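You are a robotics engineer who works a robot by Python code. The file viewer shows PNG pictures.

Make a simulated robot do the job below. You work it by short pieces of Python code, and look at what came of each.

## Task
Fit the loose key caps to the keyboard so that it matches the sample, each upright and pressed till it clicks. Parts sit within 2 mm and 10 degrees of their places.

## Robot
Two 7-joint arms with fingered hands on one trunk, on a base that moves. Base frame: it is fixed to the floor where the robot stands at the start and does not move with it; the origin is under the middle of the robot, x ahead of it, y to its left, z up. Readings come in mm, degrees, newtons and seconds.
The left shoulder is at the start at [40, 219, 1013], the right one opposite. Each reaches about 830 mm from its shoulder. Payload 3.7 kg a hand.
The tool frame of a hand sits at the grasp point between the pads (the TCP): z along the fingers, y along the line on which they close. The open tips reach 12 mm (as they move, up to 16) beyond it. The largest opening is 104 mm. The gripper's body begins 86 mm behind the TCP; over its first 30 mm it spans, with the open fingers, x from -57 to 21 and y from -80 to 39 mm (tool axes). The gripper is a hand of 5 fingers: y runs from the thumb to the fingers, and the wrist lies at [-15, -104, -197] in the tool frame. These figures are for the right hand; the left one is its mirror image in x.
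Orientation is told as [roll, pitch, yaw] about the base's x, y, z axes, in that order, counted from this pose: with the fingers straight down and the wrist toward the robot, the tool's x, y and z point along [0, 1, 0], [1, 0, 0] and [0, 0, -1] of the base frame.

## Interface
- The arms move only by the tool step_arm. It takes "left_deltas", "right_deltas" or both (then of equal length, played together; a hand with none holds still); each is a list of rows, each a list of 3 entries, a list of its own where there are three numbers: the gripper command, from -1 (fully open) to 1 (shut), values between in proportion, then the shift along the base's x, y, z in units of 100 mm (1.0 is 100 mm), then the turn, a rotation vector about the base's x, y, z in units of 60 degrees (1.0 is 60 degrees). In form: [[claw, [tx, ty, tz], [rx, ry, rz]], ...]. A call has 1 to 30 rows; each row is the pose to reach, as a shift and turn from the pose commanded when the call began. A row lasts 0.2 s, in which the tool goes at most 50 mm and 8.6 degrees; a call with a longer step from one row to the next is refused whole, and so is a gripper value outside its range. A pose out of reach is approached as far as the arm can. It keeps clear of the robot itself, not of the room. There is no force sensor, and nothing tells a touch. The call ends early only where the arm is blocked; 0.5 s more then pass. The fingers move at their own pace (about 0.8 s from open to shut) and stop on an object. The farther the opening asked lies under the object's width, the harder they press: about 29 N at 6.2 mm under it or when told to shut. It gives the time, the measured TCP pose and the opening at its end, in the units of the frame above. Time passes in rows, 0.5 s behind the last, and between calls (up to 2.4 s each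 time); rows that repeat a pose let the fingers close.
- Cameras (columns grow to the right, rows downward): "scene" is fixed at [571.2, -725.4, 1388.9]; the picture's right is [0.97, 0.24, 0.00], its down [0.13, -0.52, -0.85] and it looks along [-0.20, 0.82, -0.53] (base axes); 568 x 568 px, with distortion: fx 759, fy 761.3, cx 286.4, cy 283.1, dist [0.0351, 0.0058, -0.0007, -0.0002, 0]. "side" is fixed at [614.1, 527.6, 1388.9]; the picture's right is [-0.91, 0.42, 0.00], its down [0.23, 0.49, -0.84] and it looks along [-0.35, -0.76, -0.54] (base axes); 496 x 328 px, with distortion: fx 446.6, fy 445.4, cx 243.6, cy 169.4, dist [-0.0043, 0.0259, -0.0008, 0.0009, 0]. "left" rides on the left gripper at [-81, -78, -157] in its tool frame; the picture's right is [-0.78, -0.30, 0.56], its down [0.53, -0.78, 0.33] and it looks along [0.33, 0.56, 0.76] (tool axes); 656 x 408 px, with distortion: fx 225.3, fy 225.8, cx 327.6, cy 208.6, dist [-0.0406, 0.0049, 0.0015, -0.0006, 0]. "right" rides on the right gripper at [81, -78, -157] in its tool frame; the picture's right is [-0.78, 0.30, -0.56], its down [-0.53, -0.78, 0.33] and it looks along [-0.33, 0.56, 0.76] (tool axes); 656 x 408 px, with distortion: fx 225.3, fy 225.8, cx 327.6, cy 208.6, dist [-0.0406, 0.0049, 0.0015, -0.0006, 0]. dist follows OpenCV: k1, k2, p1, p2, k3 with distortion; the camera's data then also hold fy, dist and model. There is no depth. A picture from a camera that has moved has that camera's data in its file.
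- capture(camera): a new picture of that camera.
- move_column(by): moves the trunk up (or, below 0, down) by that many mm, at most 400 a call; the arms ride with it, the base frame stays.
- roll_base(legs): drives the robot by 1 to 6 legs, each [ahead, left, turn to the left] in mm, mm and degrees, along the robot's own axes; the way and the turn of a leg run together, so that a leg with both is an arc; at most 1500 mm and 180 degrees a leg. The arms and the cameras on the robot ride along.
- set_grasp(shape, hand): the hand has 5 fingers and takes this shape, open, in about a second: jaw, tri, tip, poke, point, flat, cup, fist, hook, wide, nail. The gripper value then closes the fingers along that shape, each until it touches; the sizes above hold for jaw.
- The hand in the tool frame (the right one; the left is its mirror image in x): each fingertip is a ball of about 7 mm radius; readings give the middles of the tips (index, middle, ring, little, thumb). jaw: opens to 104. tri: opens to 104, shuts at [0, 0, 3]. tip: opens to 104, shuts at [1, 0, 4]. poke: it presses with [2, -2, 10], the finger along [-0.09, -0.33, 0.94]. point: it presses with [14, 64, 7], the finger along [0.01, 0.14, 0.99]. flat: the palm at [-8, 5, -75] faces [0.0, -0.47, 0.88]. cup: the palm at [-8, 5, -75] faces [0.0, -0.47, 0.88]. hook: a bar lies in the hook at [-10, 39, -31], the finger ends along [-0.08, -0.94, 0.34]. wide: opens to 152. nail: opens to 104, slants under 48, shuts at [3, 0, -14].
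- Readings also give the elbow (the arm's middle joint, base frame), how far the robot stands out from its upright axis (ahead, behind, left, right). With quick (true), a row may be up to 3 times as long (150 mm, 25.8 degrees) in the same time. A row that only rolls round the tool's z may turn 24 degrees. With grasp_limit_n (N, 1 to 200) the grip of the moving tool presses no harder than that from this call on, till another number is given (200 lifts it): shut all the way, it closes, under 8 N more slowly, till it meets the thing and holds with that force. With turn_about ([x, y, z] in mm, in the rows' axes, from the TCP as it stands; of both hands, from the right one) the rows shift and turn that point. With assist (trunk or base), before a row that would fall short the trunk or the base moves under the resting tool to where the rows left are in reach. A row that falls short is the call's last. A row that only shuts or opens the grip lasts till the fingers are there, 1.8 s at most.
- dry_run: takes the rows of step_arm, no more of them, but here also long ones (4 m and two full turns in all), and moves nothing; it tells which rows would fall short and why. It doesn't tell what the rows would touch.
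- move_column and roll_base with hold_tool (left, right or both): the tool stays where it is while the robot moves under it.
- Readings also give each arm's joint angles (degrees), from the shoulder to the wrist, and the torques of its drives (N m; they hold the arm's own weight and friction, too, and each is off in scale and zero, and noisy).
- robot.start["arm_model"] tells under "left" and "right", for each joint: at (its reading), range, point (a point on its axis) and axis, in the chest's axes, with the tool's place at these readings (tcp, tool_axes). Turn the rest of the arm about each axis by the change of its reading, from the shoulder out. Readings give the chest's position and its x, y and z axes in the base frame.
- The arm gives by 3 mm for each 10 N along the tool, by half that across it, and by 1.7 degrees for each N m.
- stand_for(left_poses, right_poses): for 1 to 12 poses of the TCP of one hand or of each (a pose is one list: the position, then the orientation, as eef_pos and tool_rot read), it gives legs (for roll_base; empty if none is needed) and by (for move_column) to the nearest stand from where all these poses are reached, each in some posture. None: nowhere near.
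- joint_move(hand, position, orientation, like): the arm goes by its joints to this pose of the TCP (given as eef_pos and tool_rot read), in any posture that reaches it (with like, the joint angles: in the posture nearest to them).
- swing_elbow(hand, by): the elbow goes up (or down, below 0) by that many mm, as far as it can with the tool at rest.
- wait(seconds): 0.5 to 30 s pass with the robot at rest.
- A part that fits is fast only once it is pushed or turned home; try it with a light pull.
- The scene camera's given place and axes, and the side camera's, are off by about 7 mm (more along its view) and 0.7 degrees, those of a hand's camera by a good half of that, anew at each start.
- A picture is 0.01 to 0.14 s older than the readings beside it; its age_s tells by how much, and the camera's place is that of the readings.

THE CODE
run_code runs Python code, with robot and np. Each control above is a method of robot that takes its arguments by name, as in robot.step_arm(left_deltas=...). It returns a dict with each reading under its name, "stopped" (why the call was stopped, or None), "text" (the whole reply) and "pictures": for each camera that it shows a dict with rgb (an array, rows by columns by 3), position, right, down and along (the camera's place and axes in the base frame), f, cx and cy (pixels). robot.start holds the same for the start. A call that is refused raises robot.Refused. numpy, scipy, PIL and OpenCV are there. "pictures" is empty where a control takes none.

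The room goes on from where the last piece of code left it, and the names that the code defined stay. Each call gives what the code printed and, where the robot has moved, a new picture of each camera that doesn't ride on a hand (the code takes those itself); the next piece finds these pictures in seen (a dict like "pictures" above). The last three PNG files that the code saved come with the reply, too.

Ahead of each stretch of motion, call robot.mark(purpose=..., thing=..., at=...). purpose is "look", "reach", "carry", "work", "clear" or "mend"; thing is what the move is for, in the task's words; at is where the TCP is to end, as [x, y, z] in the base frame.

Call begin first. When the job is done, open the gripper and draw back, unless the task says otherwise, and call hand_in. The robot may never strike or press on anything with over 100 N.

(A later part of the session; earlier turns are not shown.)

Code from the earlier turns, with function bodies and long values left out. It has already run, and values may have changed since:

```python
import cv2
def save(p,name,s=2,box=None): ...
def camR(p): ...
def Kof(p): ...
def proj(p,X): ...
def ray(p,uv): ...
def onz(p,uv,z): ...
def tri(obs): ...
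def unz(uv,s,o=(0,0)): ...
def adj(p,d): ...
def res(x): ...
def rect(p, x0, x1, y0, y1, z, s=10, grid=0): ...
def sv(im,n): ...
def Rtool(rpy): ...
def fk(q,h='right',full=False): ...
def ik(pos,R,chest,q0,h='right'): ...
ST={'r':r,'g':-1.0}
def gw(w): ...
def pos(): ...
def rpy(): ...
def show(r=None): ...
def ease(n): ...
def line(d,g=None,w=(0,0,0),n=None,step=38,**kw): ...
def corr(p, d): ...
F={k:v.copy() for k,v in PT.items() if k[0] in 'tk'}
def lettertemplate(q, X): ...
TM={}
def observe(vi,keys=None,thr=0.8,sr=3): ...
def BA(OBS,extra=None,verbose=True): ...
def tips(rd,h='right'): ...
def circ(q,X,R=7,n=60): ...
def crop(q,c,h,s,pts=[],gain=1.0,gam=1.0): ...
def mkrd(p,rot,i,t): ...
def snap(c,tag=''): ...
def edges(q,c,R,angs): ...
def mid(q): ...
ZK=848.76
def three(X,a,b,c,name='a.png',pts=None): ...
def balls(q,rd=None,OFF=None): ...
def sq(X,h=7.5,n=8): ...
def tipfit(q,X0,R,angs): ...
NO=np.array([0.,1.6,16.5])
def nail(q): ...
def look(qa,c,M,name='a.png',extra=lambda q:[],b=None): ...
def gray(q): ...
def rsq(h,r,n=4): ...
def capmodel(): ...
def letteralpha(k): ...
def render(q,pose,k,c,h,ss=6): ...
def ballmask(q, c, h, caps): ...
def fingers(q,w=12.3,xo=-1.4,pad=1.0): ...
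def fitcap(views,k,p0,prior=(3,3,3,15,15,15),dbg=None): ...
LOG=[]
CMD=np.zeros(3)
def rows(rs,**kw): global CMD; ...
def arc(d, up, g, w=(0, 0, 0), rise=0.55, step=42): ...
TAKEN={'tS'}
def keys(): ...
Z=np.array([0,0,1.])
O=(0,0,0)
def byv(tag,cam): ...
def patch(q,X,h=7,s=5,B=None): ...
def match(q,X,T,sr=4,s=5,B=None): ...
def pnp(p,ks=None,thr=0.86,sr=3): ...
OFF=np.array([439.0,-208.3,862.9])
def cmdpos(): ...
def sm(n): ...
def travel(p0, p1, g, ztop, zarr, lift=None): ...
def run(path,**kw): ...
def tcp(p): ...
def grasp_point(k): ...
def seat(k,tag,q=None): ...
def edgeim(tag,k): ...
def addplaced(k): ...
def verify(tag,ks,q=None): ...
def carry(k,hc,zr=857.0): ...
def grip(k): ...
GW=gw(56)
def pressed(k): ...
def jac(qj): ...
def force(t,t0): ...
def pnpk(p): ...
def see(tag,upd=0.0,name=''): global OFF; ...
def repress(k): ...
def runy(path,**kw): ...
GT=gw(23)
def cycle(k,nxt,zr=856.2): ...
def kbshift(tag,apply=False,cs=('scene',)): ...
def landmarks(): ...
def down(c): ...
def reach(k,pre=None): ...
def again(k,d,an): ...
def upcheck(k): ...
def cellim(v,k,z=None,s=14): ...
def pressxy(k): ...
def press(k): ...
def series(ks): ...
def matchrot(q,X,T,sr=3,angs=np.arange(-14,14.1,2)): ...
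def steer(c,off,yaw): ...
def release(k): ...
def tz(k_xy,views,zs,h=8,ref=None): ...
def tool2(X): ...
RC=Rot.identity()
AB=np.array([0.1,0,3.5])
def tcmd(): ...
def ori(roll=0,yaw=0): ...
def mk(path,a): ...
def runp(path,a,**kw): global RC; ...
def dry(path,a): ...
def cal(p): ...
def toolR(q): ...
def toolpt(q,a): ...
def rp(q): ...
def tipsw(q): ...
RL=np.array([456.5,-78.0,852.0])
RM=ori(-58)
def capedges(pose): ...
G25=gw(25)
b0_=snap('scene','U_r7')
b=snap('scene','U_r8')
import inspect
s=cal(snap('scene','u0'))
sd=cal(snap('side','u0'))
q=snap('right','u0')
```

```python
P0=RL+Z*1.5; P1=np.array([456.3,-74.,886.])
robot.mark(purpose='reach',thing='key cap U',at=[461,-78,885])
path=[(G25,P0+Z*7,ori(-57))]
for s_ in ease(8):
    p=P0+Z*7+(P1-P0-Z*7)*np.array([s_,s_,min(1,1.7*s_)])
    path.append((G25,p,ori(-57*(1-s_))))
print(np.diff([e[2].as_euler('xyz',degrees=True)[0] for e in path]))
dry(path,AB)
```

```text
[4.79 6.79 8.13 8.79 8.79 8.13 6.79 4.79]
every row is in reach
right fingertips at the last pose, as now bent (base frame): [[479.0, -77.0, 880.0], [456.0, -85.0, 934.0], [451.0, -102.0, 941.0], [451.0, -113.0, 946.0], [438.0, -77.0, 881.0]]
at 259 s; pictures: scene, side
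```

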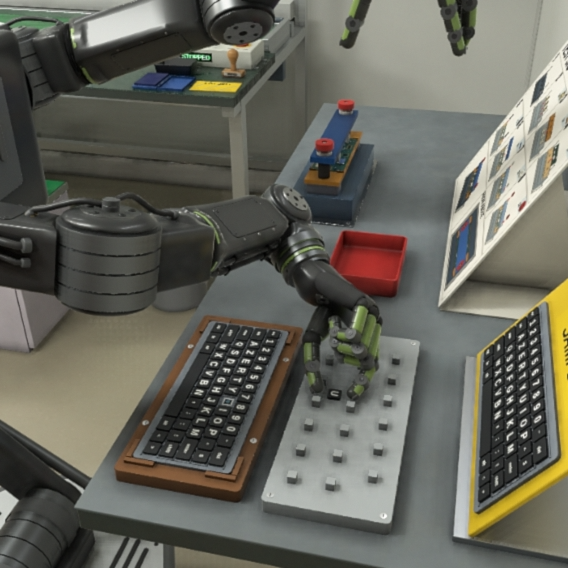

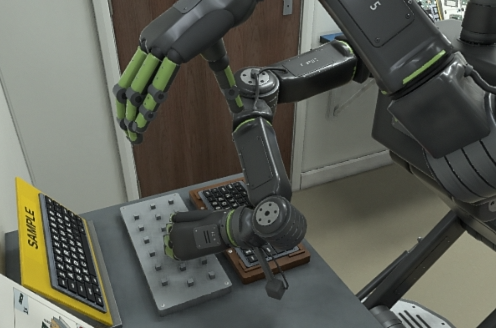

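```python
path=[(G25,P0+Z*7,ori(-56))]
for s_ in ease(9):
    p=P0+Z*7+(P1-P0-Z*7)*np.array([s_,s_,min(1,1.7*s_)])
    path.append((G25,p,ori(-56*(1-s_))))
r=runp(path,AB); show()
r=robot.set_grasp(shape='nail',hand='right'); ST['r']=r; ST['g']=-1; show()
s=cal(snap('scene','u1')); sd=cal(snap('side','u1')); p=snap('right','u1'); q=pnp(p); print(q['n'],q['rms'],q['d'],nail(q),cmdpos())
U0=np.array([456,-74,844.9])
sv(np.hstack([rect(v,441,471,-89,-59,844.9,14,5) for v in (q,s,sd)]),'a.png'); sv(p['rgb'],'b.png')
```

```text
t 261.3 pos [459.4, -78.3, 884.4] rot [0.2, 0.2, -0.1] w 25.0 idx [-0.2, 20.0, 4.1] th [0.5, -20.1, 3.2] stop None
t 262.2 pos [459.6, -78.8, 884.2] rot [0.2, 0.3, -0.1] w 97.7 idx [0.5, 57.1, 4.2] th [0.4, -58.2, 2.2] stop None
41 0.046 [ 0.17 -0.33 -0.65 -0.07  0.06  0.03] [456.2  -74.47 902.19] [456.3 -72.5 902.7]
at 263 s; pictures: scene, side, a.png, b.png
```

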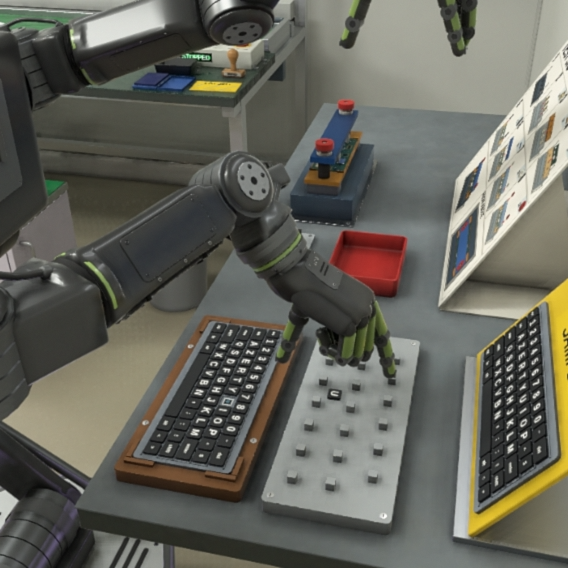

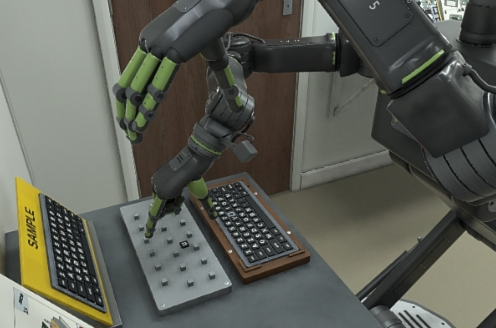

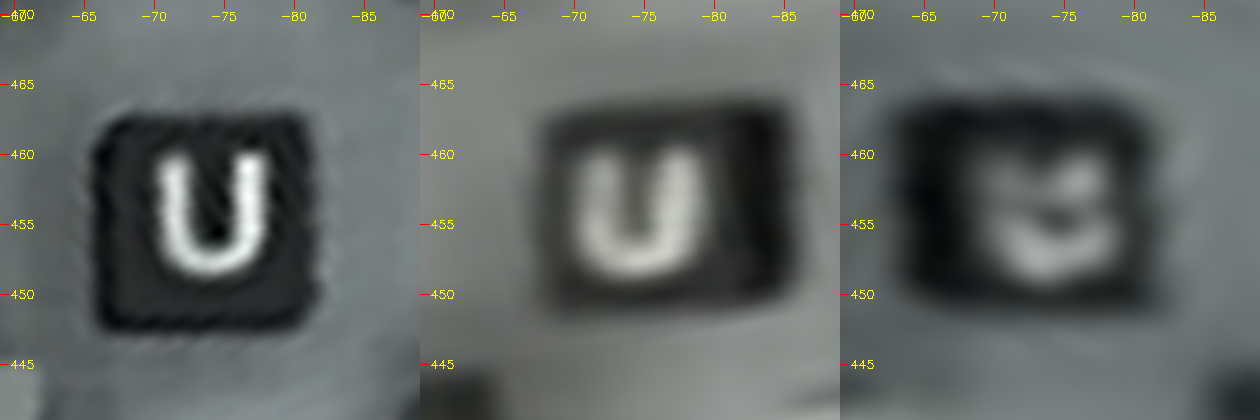

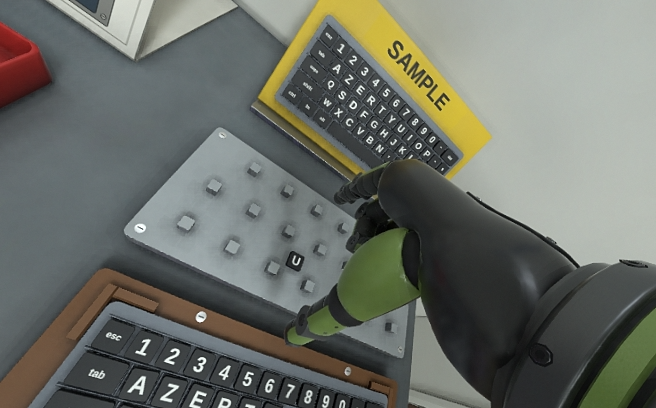

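```python
F['tU']=np.array([456,-74.2,844.9]); TAKEN.add('tU'); TM['tU']=lettertemplate(q,F['tU'])
ob=[]
for v,bl in ((q,0.01),(s,1.5),(sd,5)):
    X,s_=match(v,F['tU'],cv2.GaussianBlur(TM['tU'],(0,0),bl),4); print(v['cam'],X,s_); ob.append((v,proj(v,X)[0]))
print(tri(ob))
x,e=fitcap([(q,16,[],1),(s,16,[],1)],'tU',np.r_[F['tU'],0,0,0],prior=(3,3,1,3,3,10),dbg='h.png'); print(x,e)
print([ (k,F[k].round(1)) for k in F if k[0]=='t' and np.hypot(*(F[k][:2]-F['tU'][:2]))<45])
print(F['kU'], 'mU' in TM)
sv(np.hstack([rect(v,420,492,-110,-38,842.2,8,10) for v in (q,s)]),'a.png')
```

```text
right [455.75 -74.15 844.9 ] 0.99738556
scene [455.82 -74.59 844.9 ] 0.8926904
side [455.62 -73.91 844.9 ] 0.8608881
(array([455.71, -74.22, 844.66]), [array([-0.1,  0.1]), array([-0. , -0.1]), array([-0.1,  0. ])])
[455.77 -74.26 844.6    1.2    1.21   1.12] 2.0270449817822684
[('tA', array([439.2, -55.6, 853.7])), ('tE', array([477.1, -55.8, 853.7])), ('tG', array([439.2, -93.5, 853.7])), ('tQ', array([477.1, -93.5, 853.7])), ('tU', array([456. , -74.2, 844.9]))]
[ 344.56 -116.07  845.63] True
at 263 s; pictures: h.png, a.png
```

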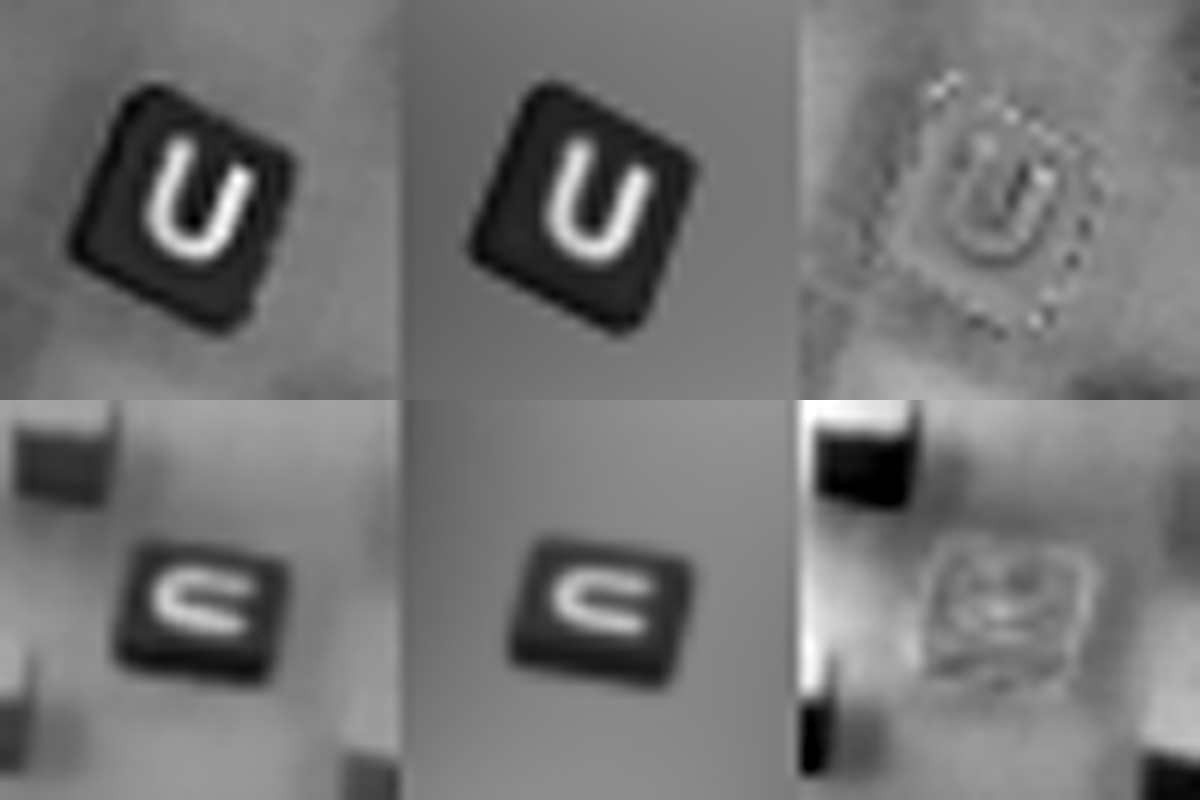

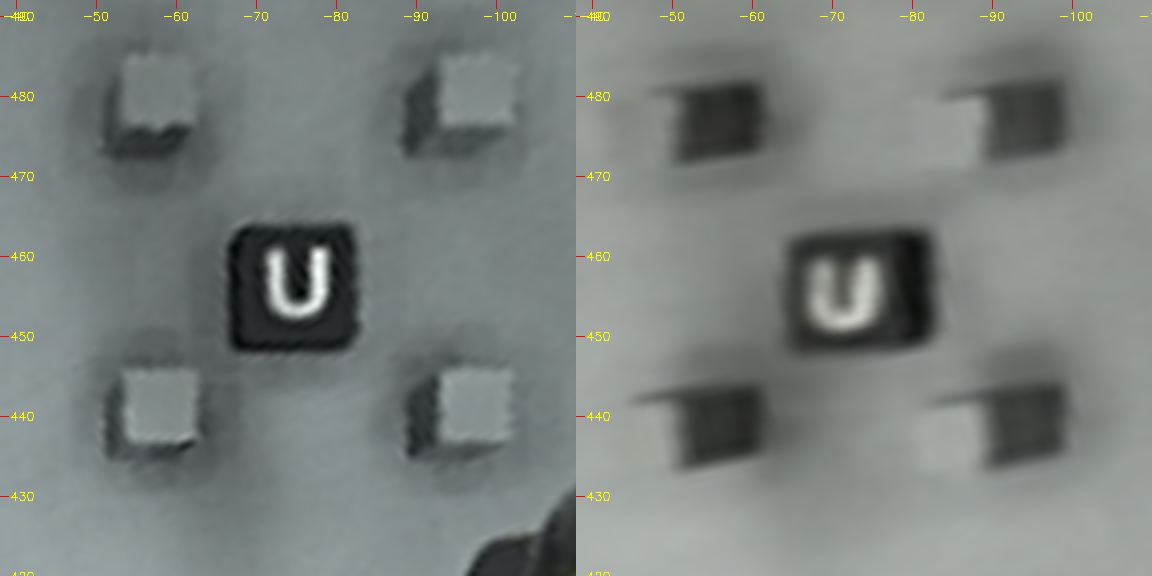

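```python
F['tU']=np.array([455.75,-74.22,844.75])
OFF=OFF+0.6*(nail(q)-cmdpos())
tg=np.r_[F['tU'][:2]+[0.3,0],851.5]; robot.mark(purpose='reach',thing='key cap U',at=tcp(tg))
r=run([(GT,np.r_[tg[:2],z]) for z in (899,892,882,870,860,854,851.5)]); show()
q=see('U_at',0.0); X,an,s_=matchrot(q,F['tU'],TM['tU']); print(q['n'],q['rms'],'err',nail(q)-tg,'cap',X,an,s_)
look(q,snap('scene','U_at'),F['tU'],'a.png')
```

```text
t 265.0 pos [458.8, -78.8, 833.7] rot [0.2, 0.3, -0.1] w 22.8 idx [3.1, 18.6, -14.2] th [3.0, -18.9, -15.4] stop None
35 0.046 err [-0.57  0.4   1.17] cap [455.78 -74.43 844.75] -0.6 0.979
at 265 s; pictures: scene, side, a.png
```

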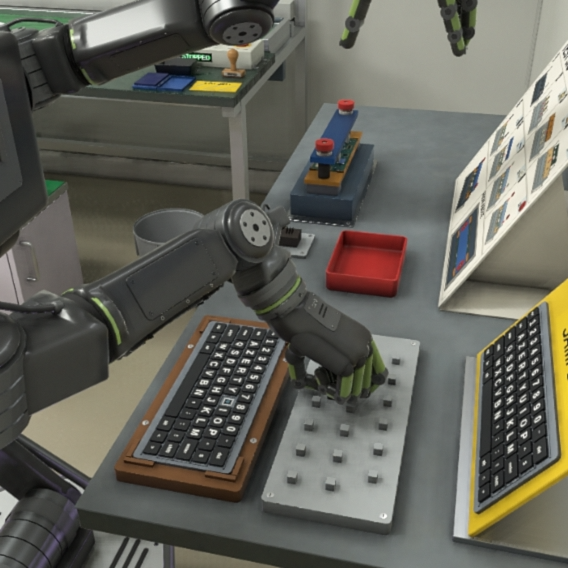

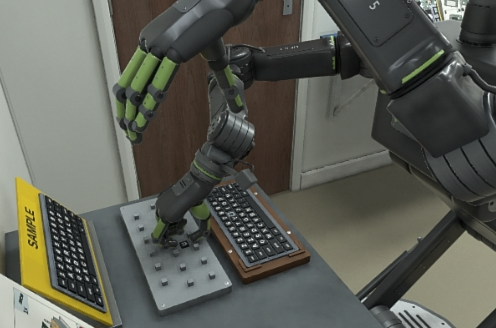

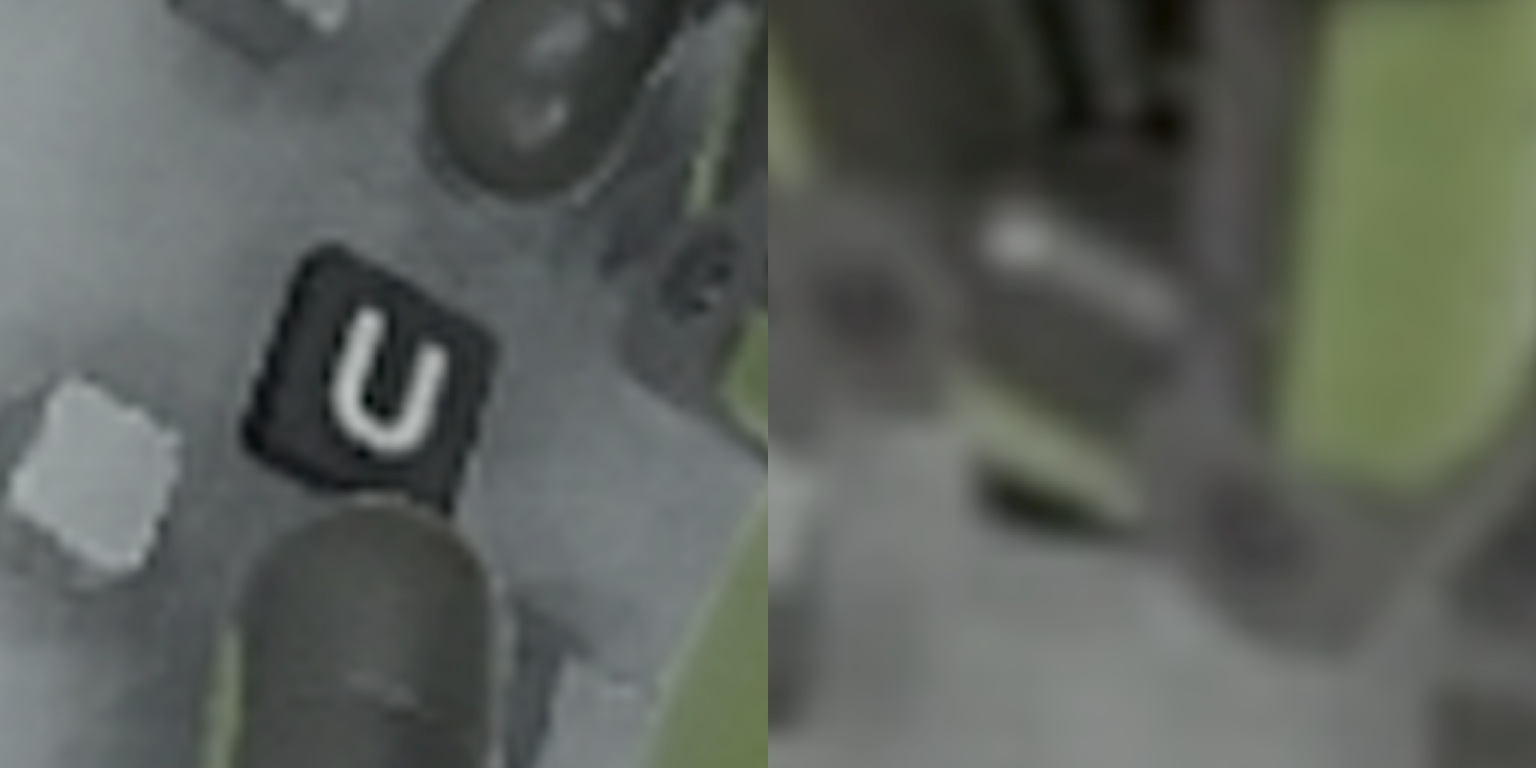

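```python
print(ST['r']['right_fingertips'])
for f_ in ST['r']['right_fingertips']: print(toolpt(q,f_).round(1))
for e in LOG:
    if str(e[2]).startswith('U'): print(e[2],e[0].round(1),e[1].round(2))
sd=cal(snap('side','U_at')); s=cal(byv('U_at','scene'))
sv(np.hstack([crop(s,proj(s,F['tU'])[0],50,7,gam=0.7),crop(sd,proj(sd,F['tU'])[0],35,10,gam=0.7)]),'a.png')
sv(crop(q,proj(q,F['tU'])[0],90,5,gam=0.7),'b.png')
```

```text
[[3.1, 18.6, -14.2], [-9.2, -4.0, -46.9], [-25.0, -7.4, -55.4], [-36.2, -8.1, -60.5], [3.0, -18.9, -15.4]]
[474.1 -72.4 853.6]
[451.6 -84.8 886.4]
[ 448.2 -100.6  894.8]
[ 447.5 -111.8  899.9]
[436.6 -72.4 854.9]
U_at [ 17.2 135.4 -11.3] [455.48 -73.82 852.67]
at 265 s; pictures: a.png, b.png
```

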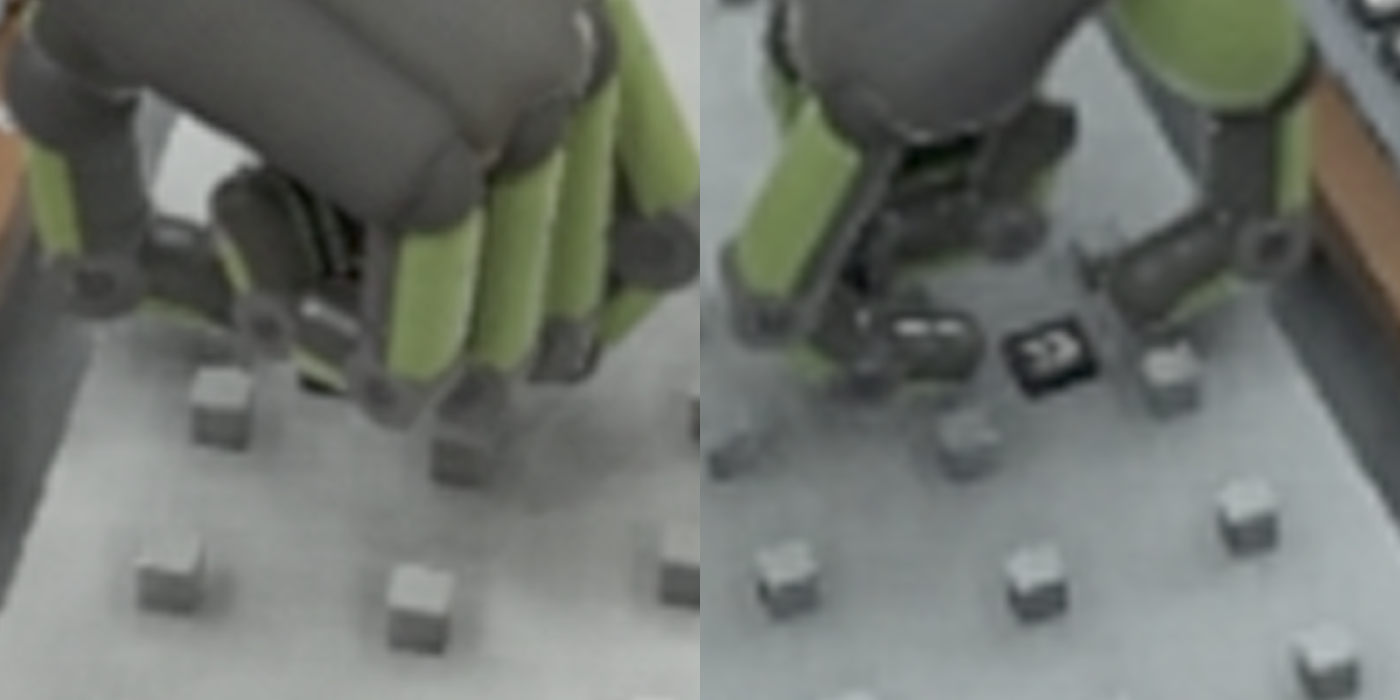

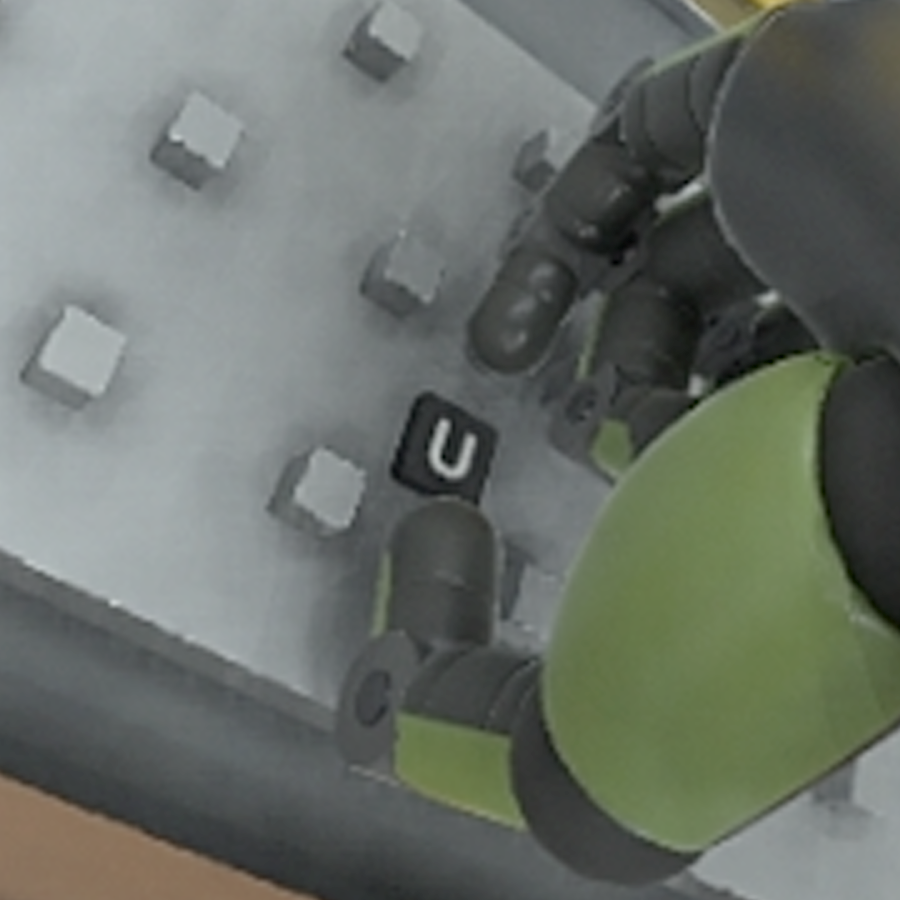

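```python
d=np.array([0.45,-0.45,-3.3]); robot.mark(purpose='reach',thing='key cap U',at=tcp(np.r_[tg[:2],849.2]))
rows([(GT,d,O),(GT,d,O),(1,d,O)],grasp_limit_n=5); show()
q=see('U_grip',0.0); x,e=fitcap([(q,16,fingers(q),1)],'tU',np.r_[nail(q)[:2]+[-1.3,0],844.75,0,0,0],prior=(3,3,.3,6,6,10),dbg='g.png')
hc=x[:3]-nail(q); print('nail',nail(q),'cmd',cmdpos(),'hc',hc,'rot',x[3:],e)
```

```text
t 266.8 pos [459.4, -79.1, 829.2] rot [0.2, 0.3, -0.1] w 9.7 idx [2.9, 11.0, -12.4] th [3.8, -13.8, -15.2] stop None
nail [456.48 -74.13 849.15] cmd [456.5  -74.67 848.2 ] hc [-0.88 -0.68 -4.44] rot [-0.37  0.16  0.36] 0.7915710158004884
at 267 s; pictures: scene, side, g.png
```

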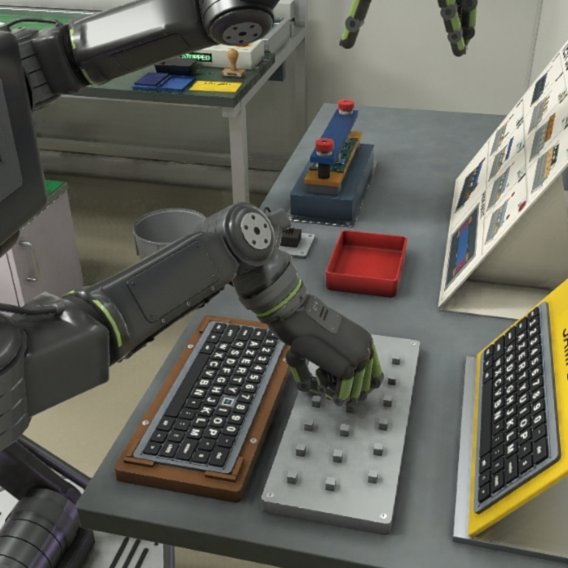

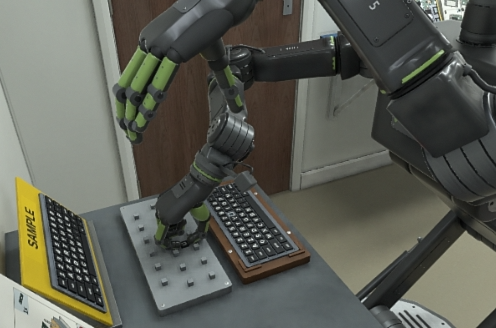

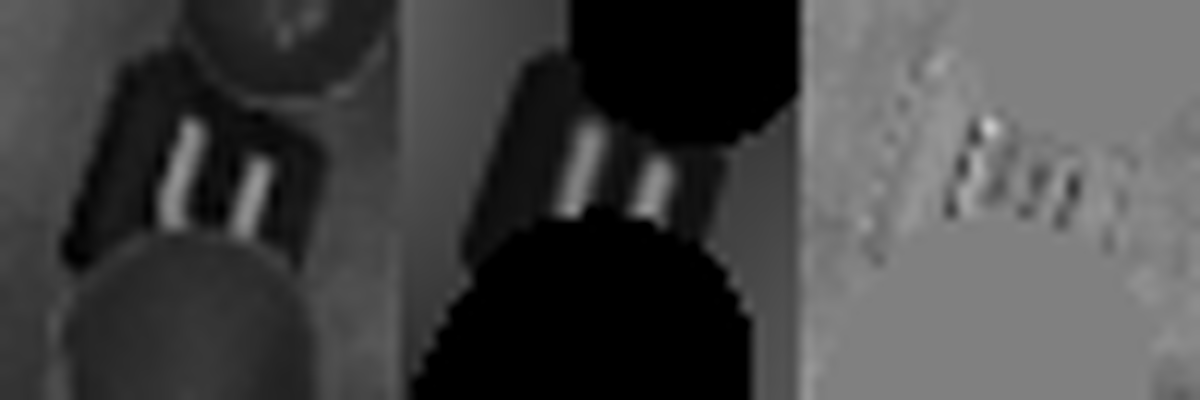

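```python
lows=[(e[2],(e[1]-e[0]).round(2),e[1].round(1)) for e in LOG if str(e[2]).endswith('_low')]
for l in lows[-8:]: print(l)
print('OFF now',OFF, 'here', nail(q)-CMD)
OFF=np.mean([l[1] for l in lows[-6:]],0); print(OFF)
snap('side','U_grip'); snap('scene','U_grip'); print(kbshift('U_grip',True,('scene','side')))
hc=np.array([-1.3,hc[1]+0.1,-4.4])
k='U'; zr=856.4
tg=np.r_[F['k'+k][:2]-hc[:2],zr]; robot.mark(purpose='carry',thing='key cap U',at=tcp(tg)); p0=cmdpos()
run([(1,p0+Z*4),(1,p0+Z*11)]+travel(p0,tg+Z*0.6,1,871,864,lift=p0[2]+18)); show()
q=see('U_low',0.3); x,e=fitcap([(q,16,fingers(q),1)],'tU',np.r_[nail(q)+hc,0,0,0],prior=(3,3,.1,2,2,6),dbg='h.png')
err=np.r_[(x[:3]-F['kU'])[:2],nail(q)[2]-zr]; slip=x[:3]-nail(q)-hc
print('low: n',q['n'],q['rms'],'err',err,'slip',slip,'rot',x[3:].round(1),e)
K0=np.r_[F['kU'][:2],ZK]; look(q,snap('side','U_low'),K0,'r.png',extra=lambda q:[proj(q,sq(K0))])
```

```text
('N_low', array([ 439.82, -209.1 ,  862.99]), array([ 311.8, -112.1,  856.5]))
('N_low', array([ 439.08, -209.39,  863.02]), array([ 310.2, -111.7,  856.5]))
('K_low', array([ 439.8 , -208.62,  863.39]), array([ 329.1, -137.1,  856.9]))
('C_low', array([ 439.4 , -208.71,  862.71]), array([311. , -59.1, 855.9]))
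('P_low', array([ 439.05, -208.82,  863.47]), array([ 345.7, -168.3,  856.9]))
('Z_low', array([ 438.86, -208.94,  863.36]), array([345.6, -29.9, 856.7]))
('Z_low', array([ 439.44, -208.85,  863.42]), array([346.2, -29.1, 856.5]))
('D_low', array([ 438.68, -208.83,  862.98]), array([328.1, -50.5, 856.3]))
OFF now [ 438.82 -209.62  862.77] here [ 438.79 -209.09  863.72]
[ 439.2  -208.79  863.22]
(array([-0.34, -0.32,  0.  ]), 39)
t 268.9 pos [348.6, -120.6, 837.9] rot [0.2, 0.3, -0.1] w 9.7 idx [4.0, 10.3, -12.9] th [3.8, -13.8, -15.2] stop None
low: n 33 0.097 err [ 0.09 -0.48  0.26] slip [ 0.22  0.13 -0.01] rot [ 1.4 -0.6  0.4] 2.669880573157018
at 269 s; pictures: scene, side, h.png, r.png
```

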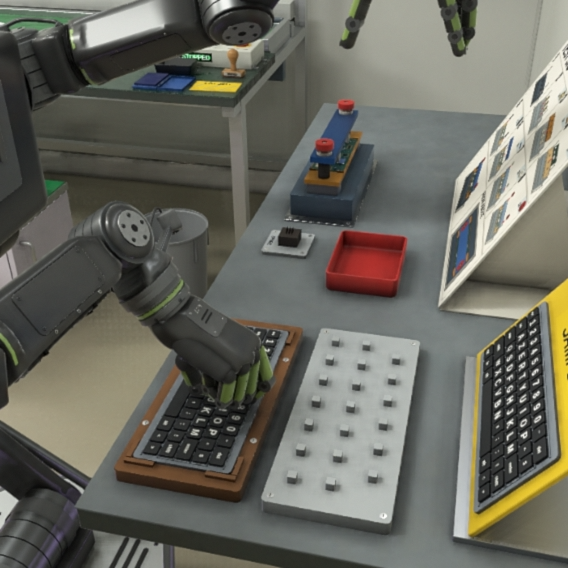

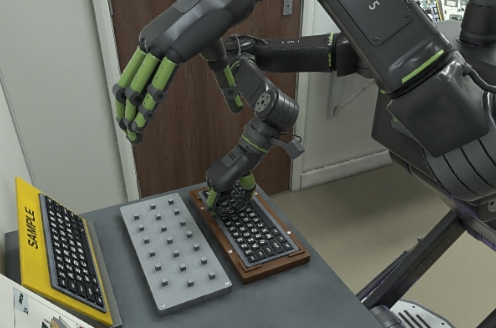

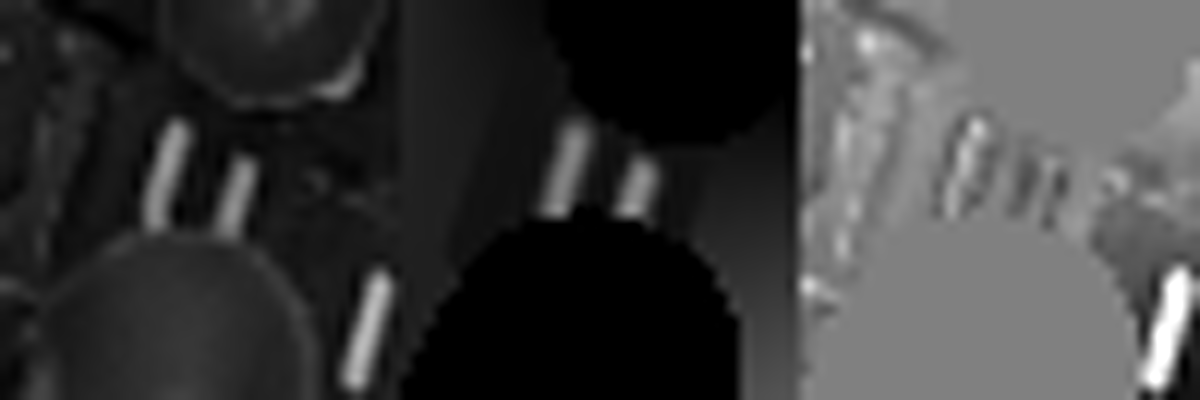

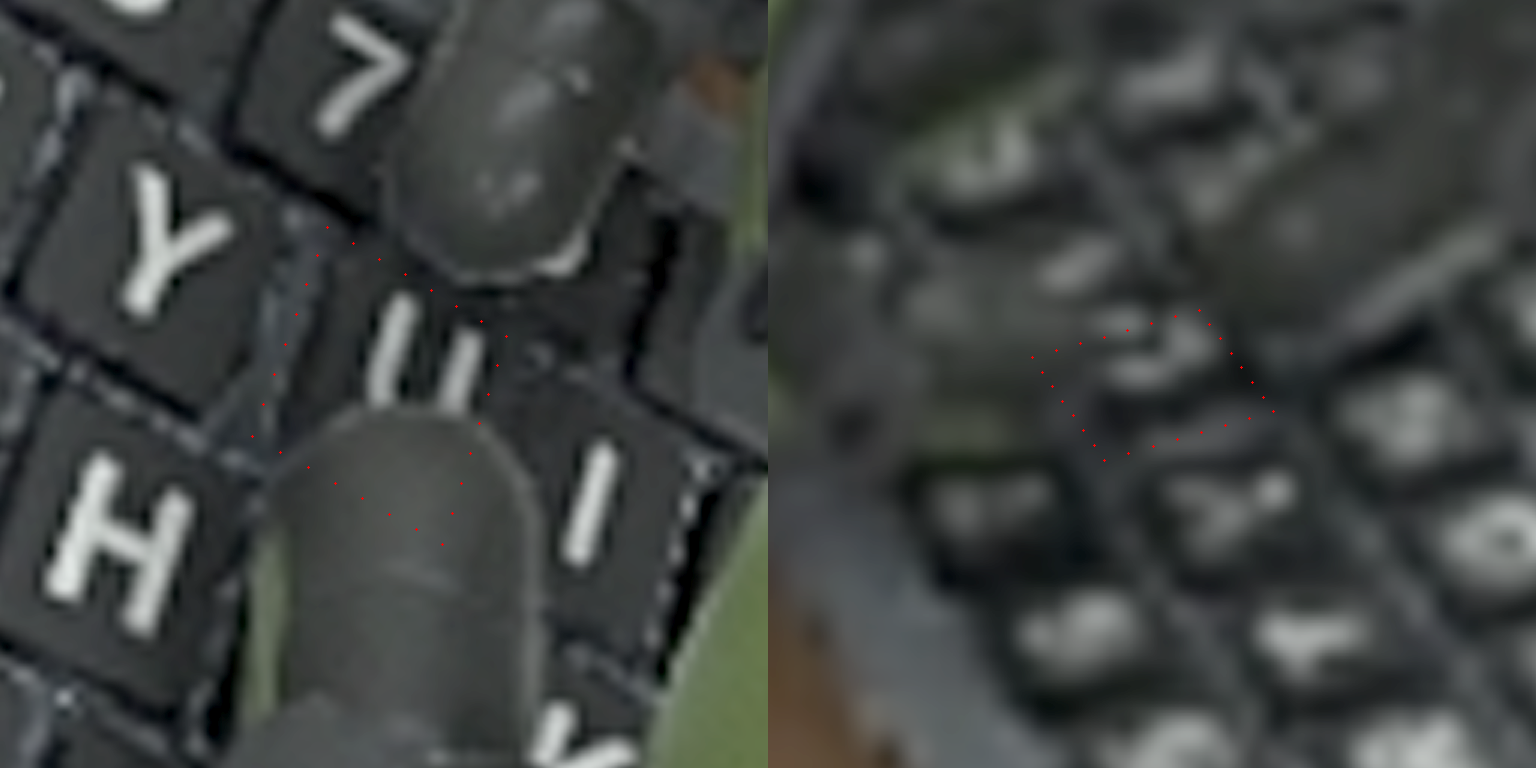

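```python
q,ok=release('U'); print(ok,ST['off'],ST['yaw'])
if ok:
    print('clicked?',press('U')); show()
```

```text
U released: None [('hand', array([ 0.74, -0.42]), 3.3, 0.972)]
True [0.19 0.18] 3.3
U press: give [0.63 0.99 6.71] z 861.31 w 55.9 [0.2, 34.8, -8.4] [-0.6, -35.1, -10.1] thumb [ 0.11 -0.44  9.45] t 272.2 stop None
  force [-2.26  0.14 10.77]
  up: [-0.5   0.14  1.27] -12.3 [('side', array([-1.41, -1.49]), 0.84), ('scene', array([-0.74,  1.42]), 0.91)]
U press: give [0.4  0.9  5.45] z 860.05 w 55.8 [0.7, 34.2, -7.7] [-0.5, -35.5, -11.0] thumb [ 0.   -0.31  9.34] t 274.7 stop None
  force [-1.09  0.16  8.04]
clicked? True
t 274.7 pos [382.4, -119.1, 841.1] rot [0.1, 0.4, 0.0] w 55.8 idx [0.7, 34.2, -7.7] th [-0.5, -35.5, -11.0] stop None
at 275 s; pictures: scene, side, r.png, p.png
```

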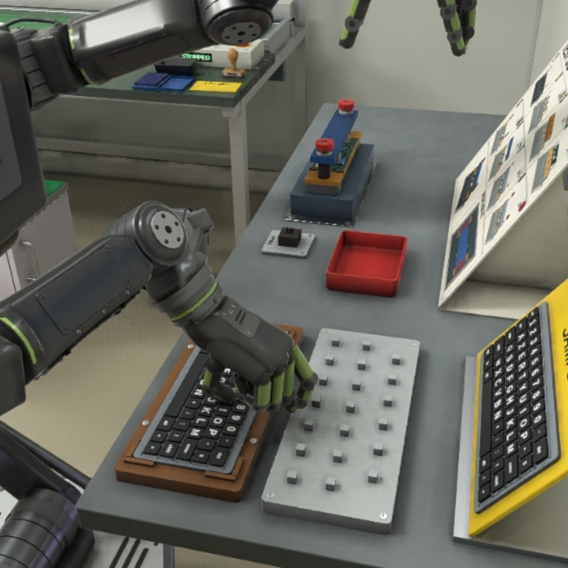

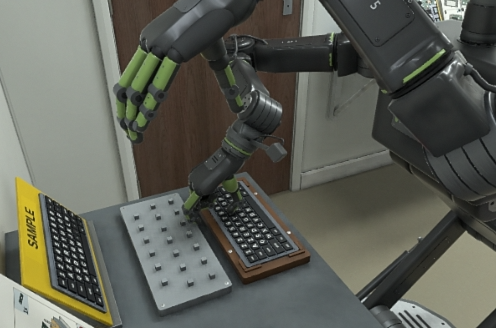

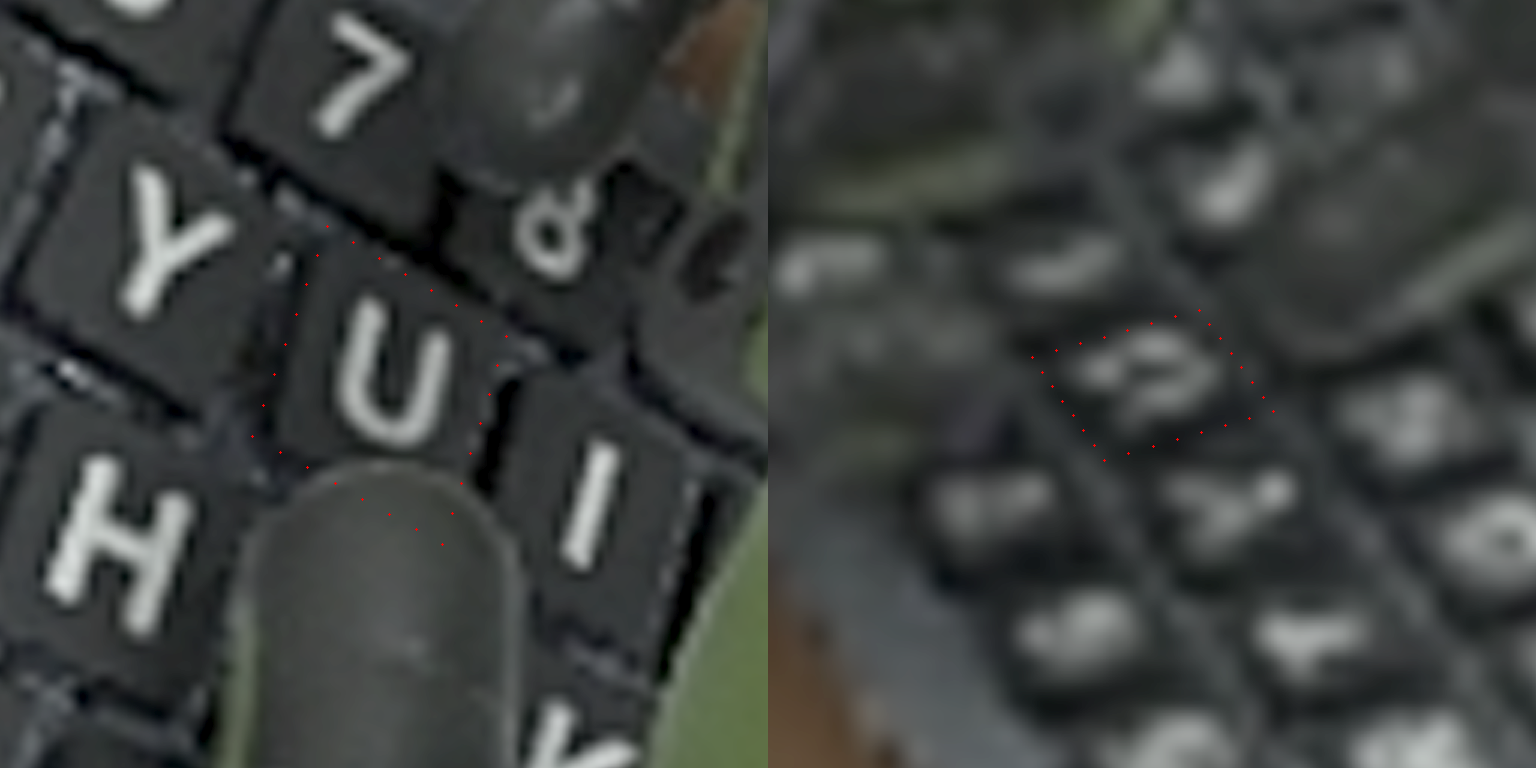

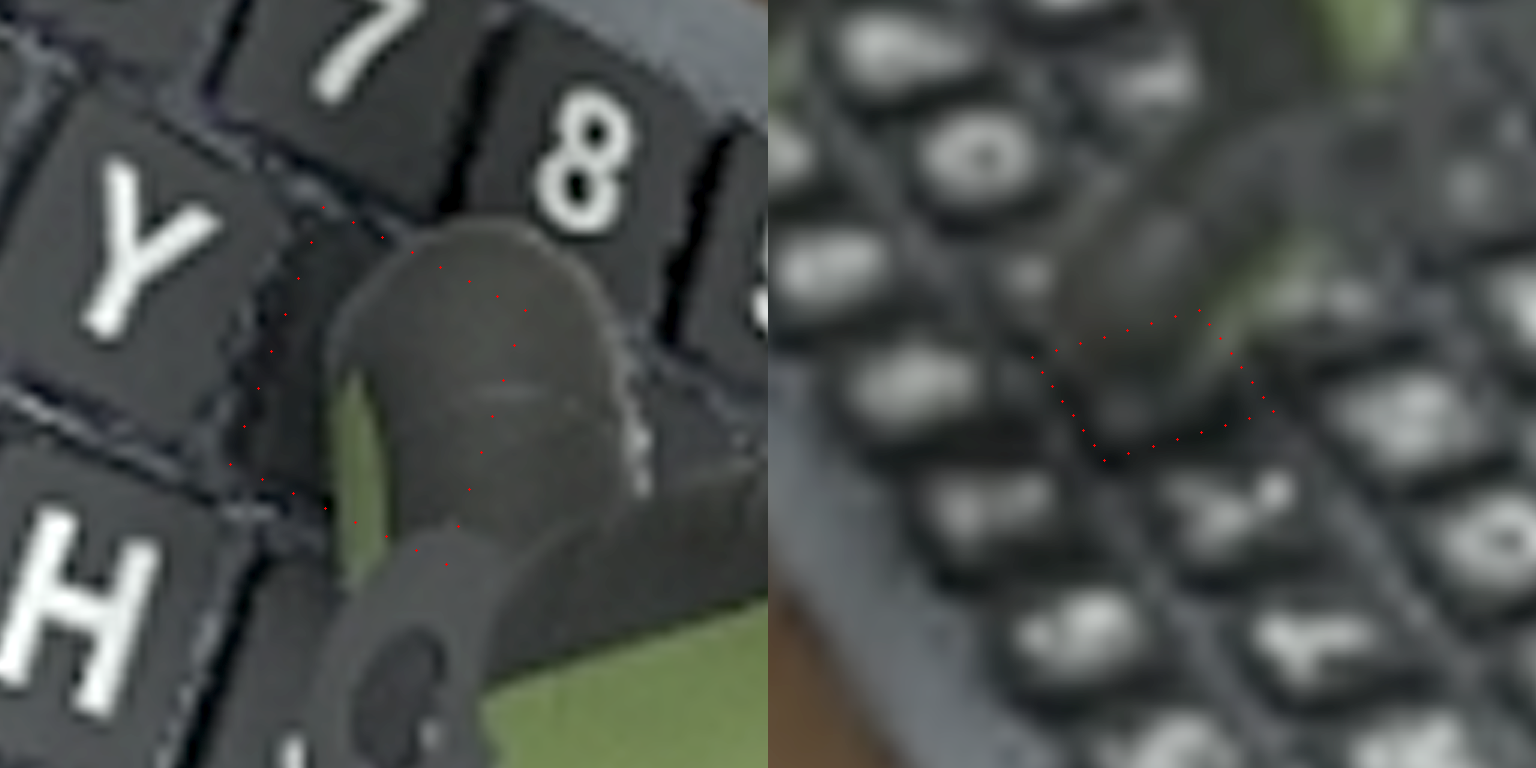

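```python
p0=cmdpos(); pe=np.r_[p0[:2]+[-22,-6],905]; robot.mark(purpose='clear',thing='key cap U',at=tcp(pe))
run([(GW,np.r_[p0[:2],863]),(GW,np.r_[p0[:2]+[-2,0],878]),(GW,np.r_[p0[:2]+[-12,-3],894]),(GW,pe)]); show()
q=see('U_out'); print(verify('U_out',['U'],q))
K0=np.r_[F['kU'][:2],ZK]; look(q,byv('U_out','side'),K0,'r.png',extra=lambda q:[proj(q,sq(K0))])
sv(rect(q,320,370,-150,-80,ZK,14,5),'a.png')
```

```text
t 276.0 pos [358.9, -125.3, 888.5] rot [0.2, 0.2, -0.1] w 56.1 idx [0.7, 34.2, -7.7] th [-1.1, -36.0, -8.3] stop None
  keyboard [-0.36 -0.21  0.01] 27
  seat U [ 0.08 -0.04 -0.07] [('hand', array([ 0.12, -0.12]), -0.4, 0.984), ('side', array([0.14, 0.21]), 0.84), ('scene', array([ 0.06, -0.06]), 0.91)]
{'U': True}
at 276 s; pictures: scene, side, r.png, a.png
```

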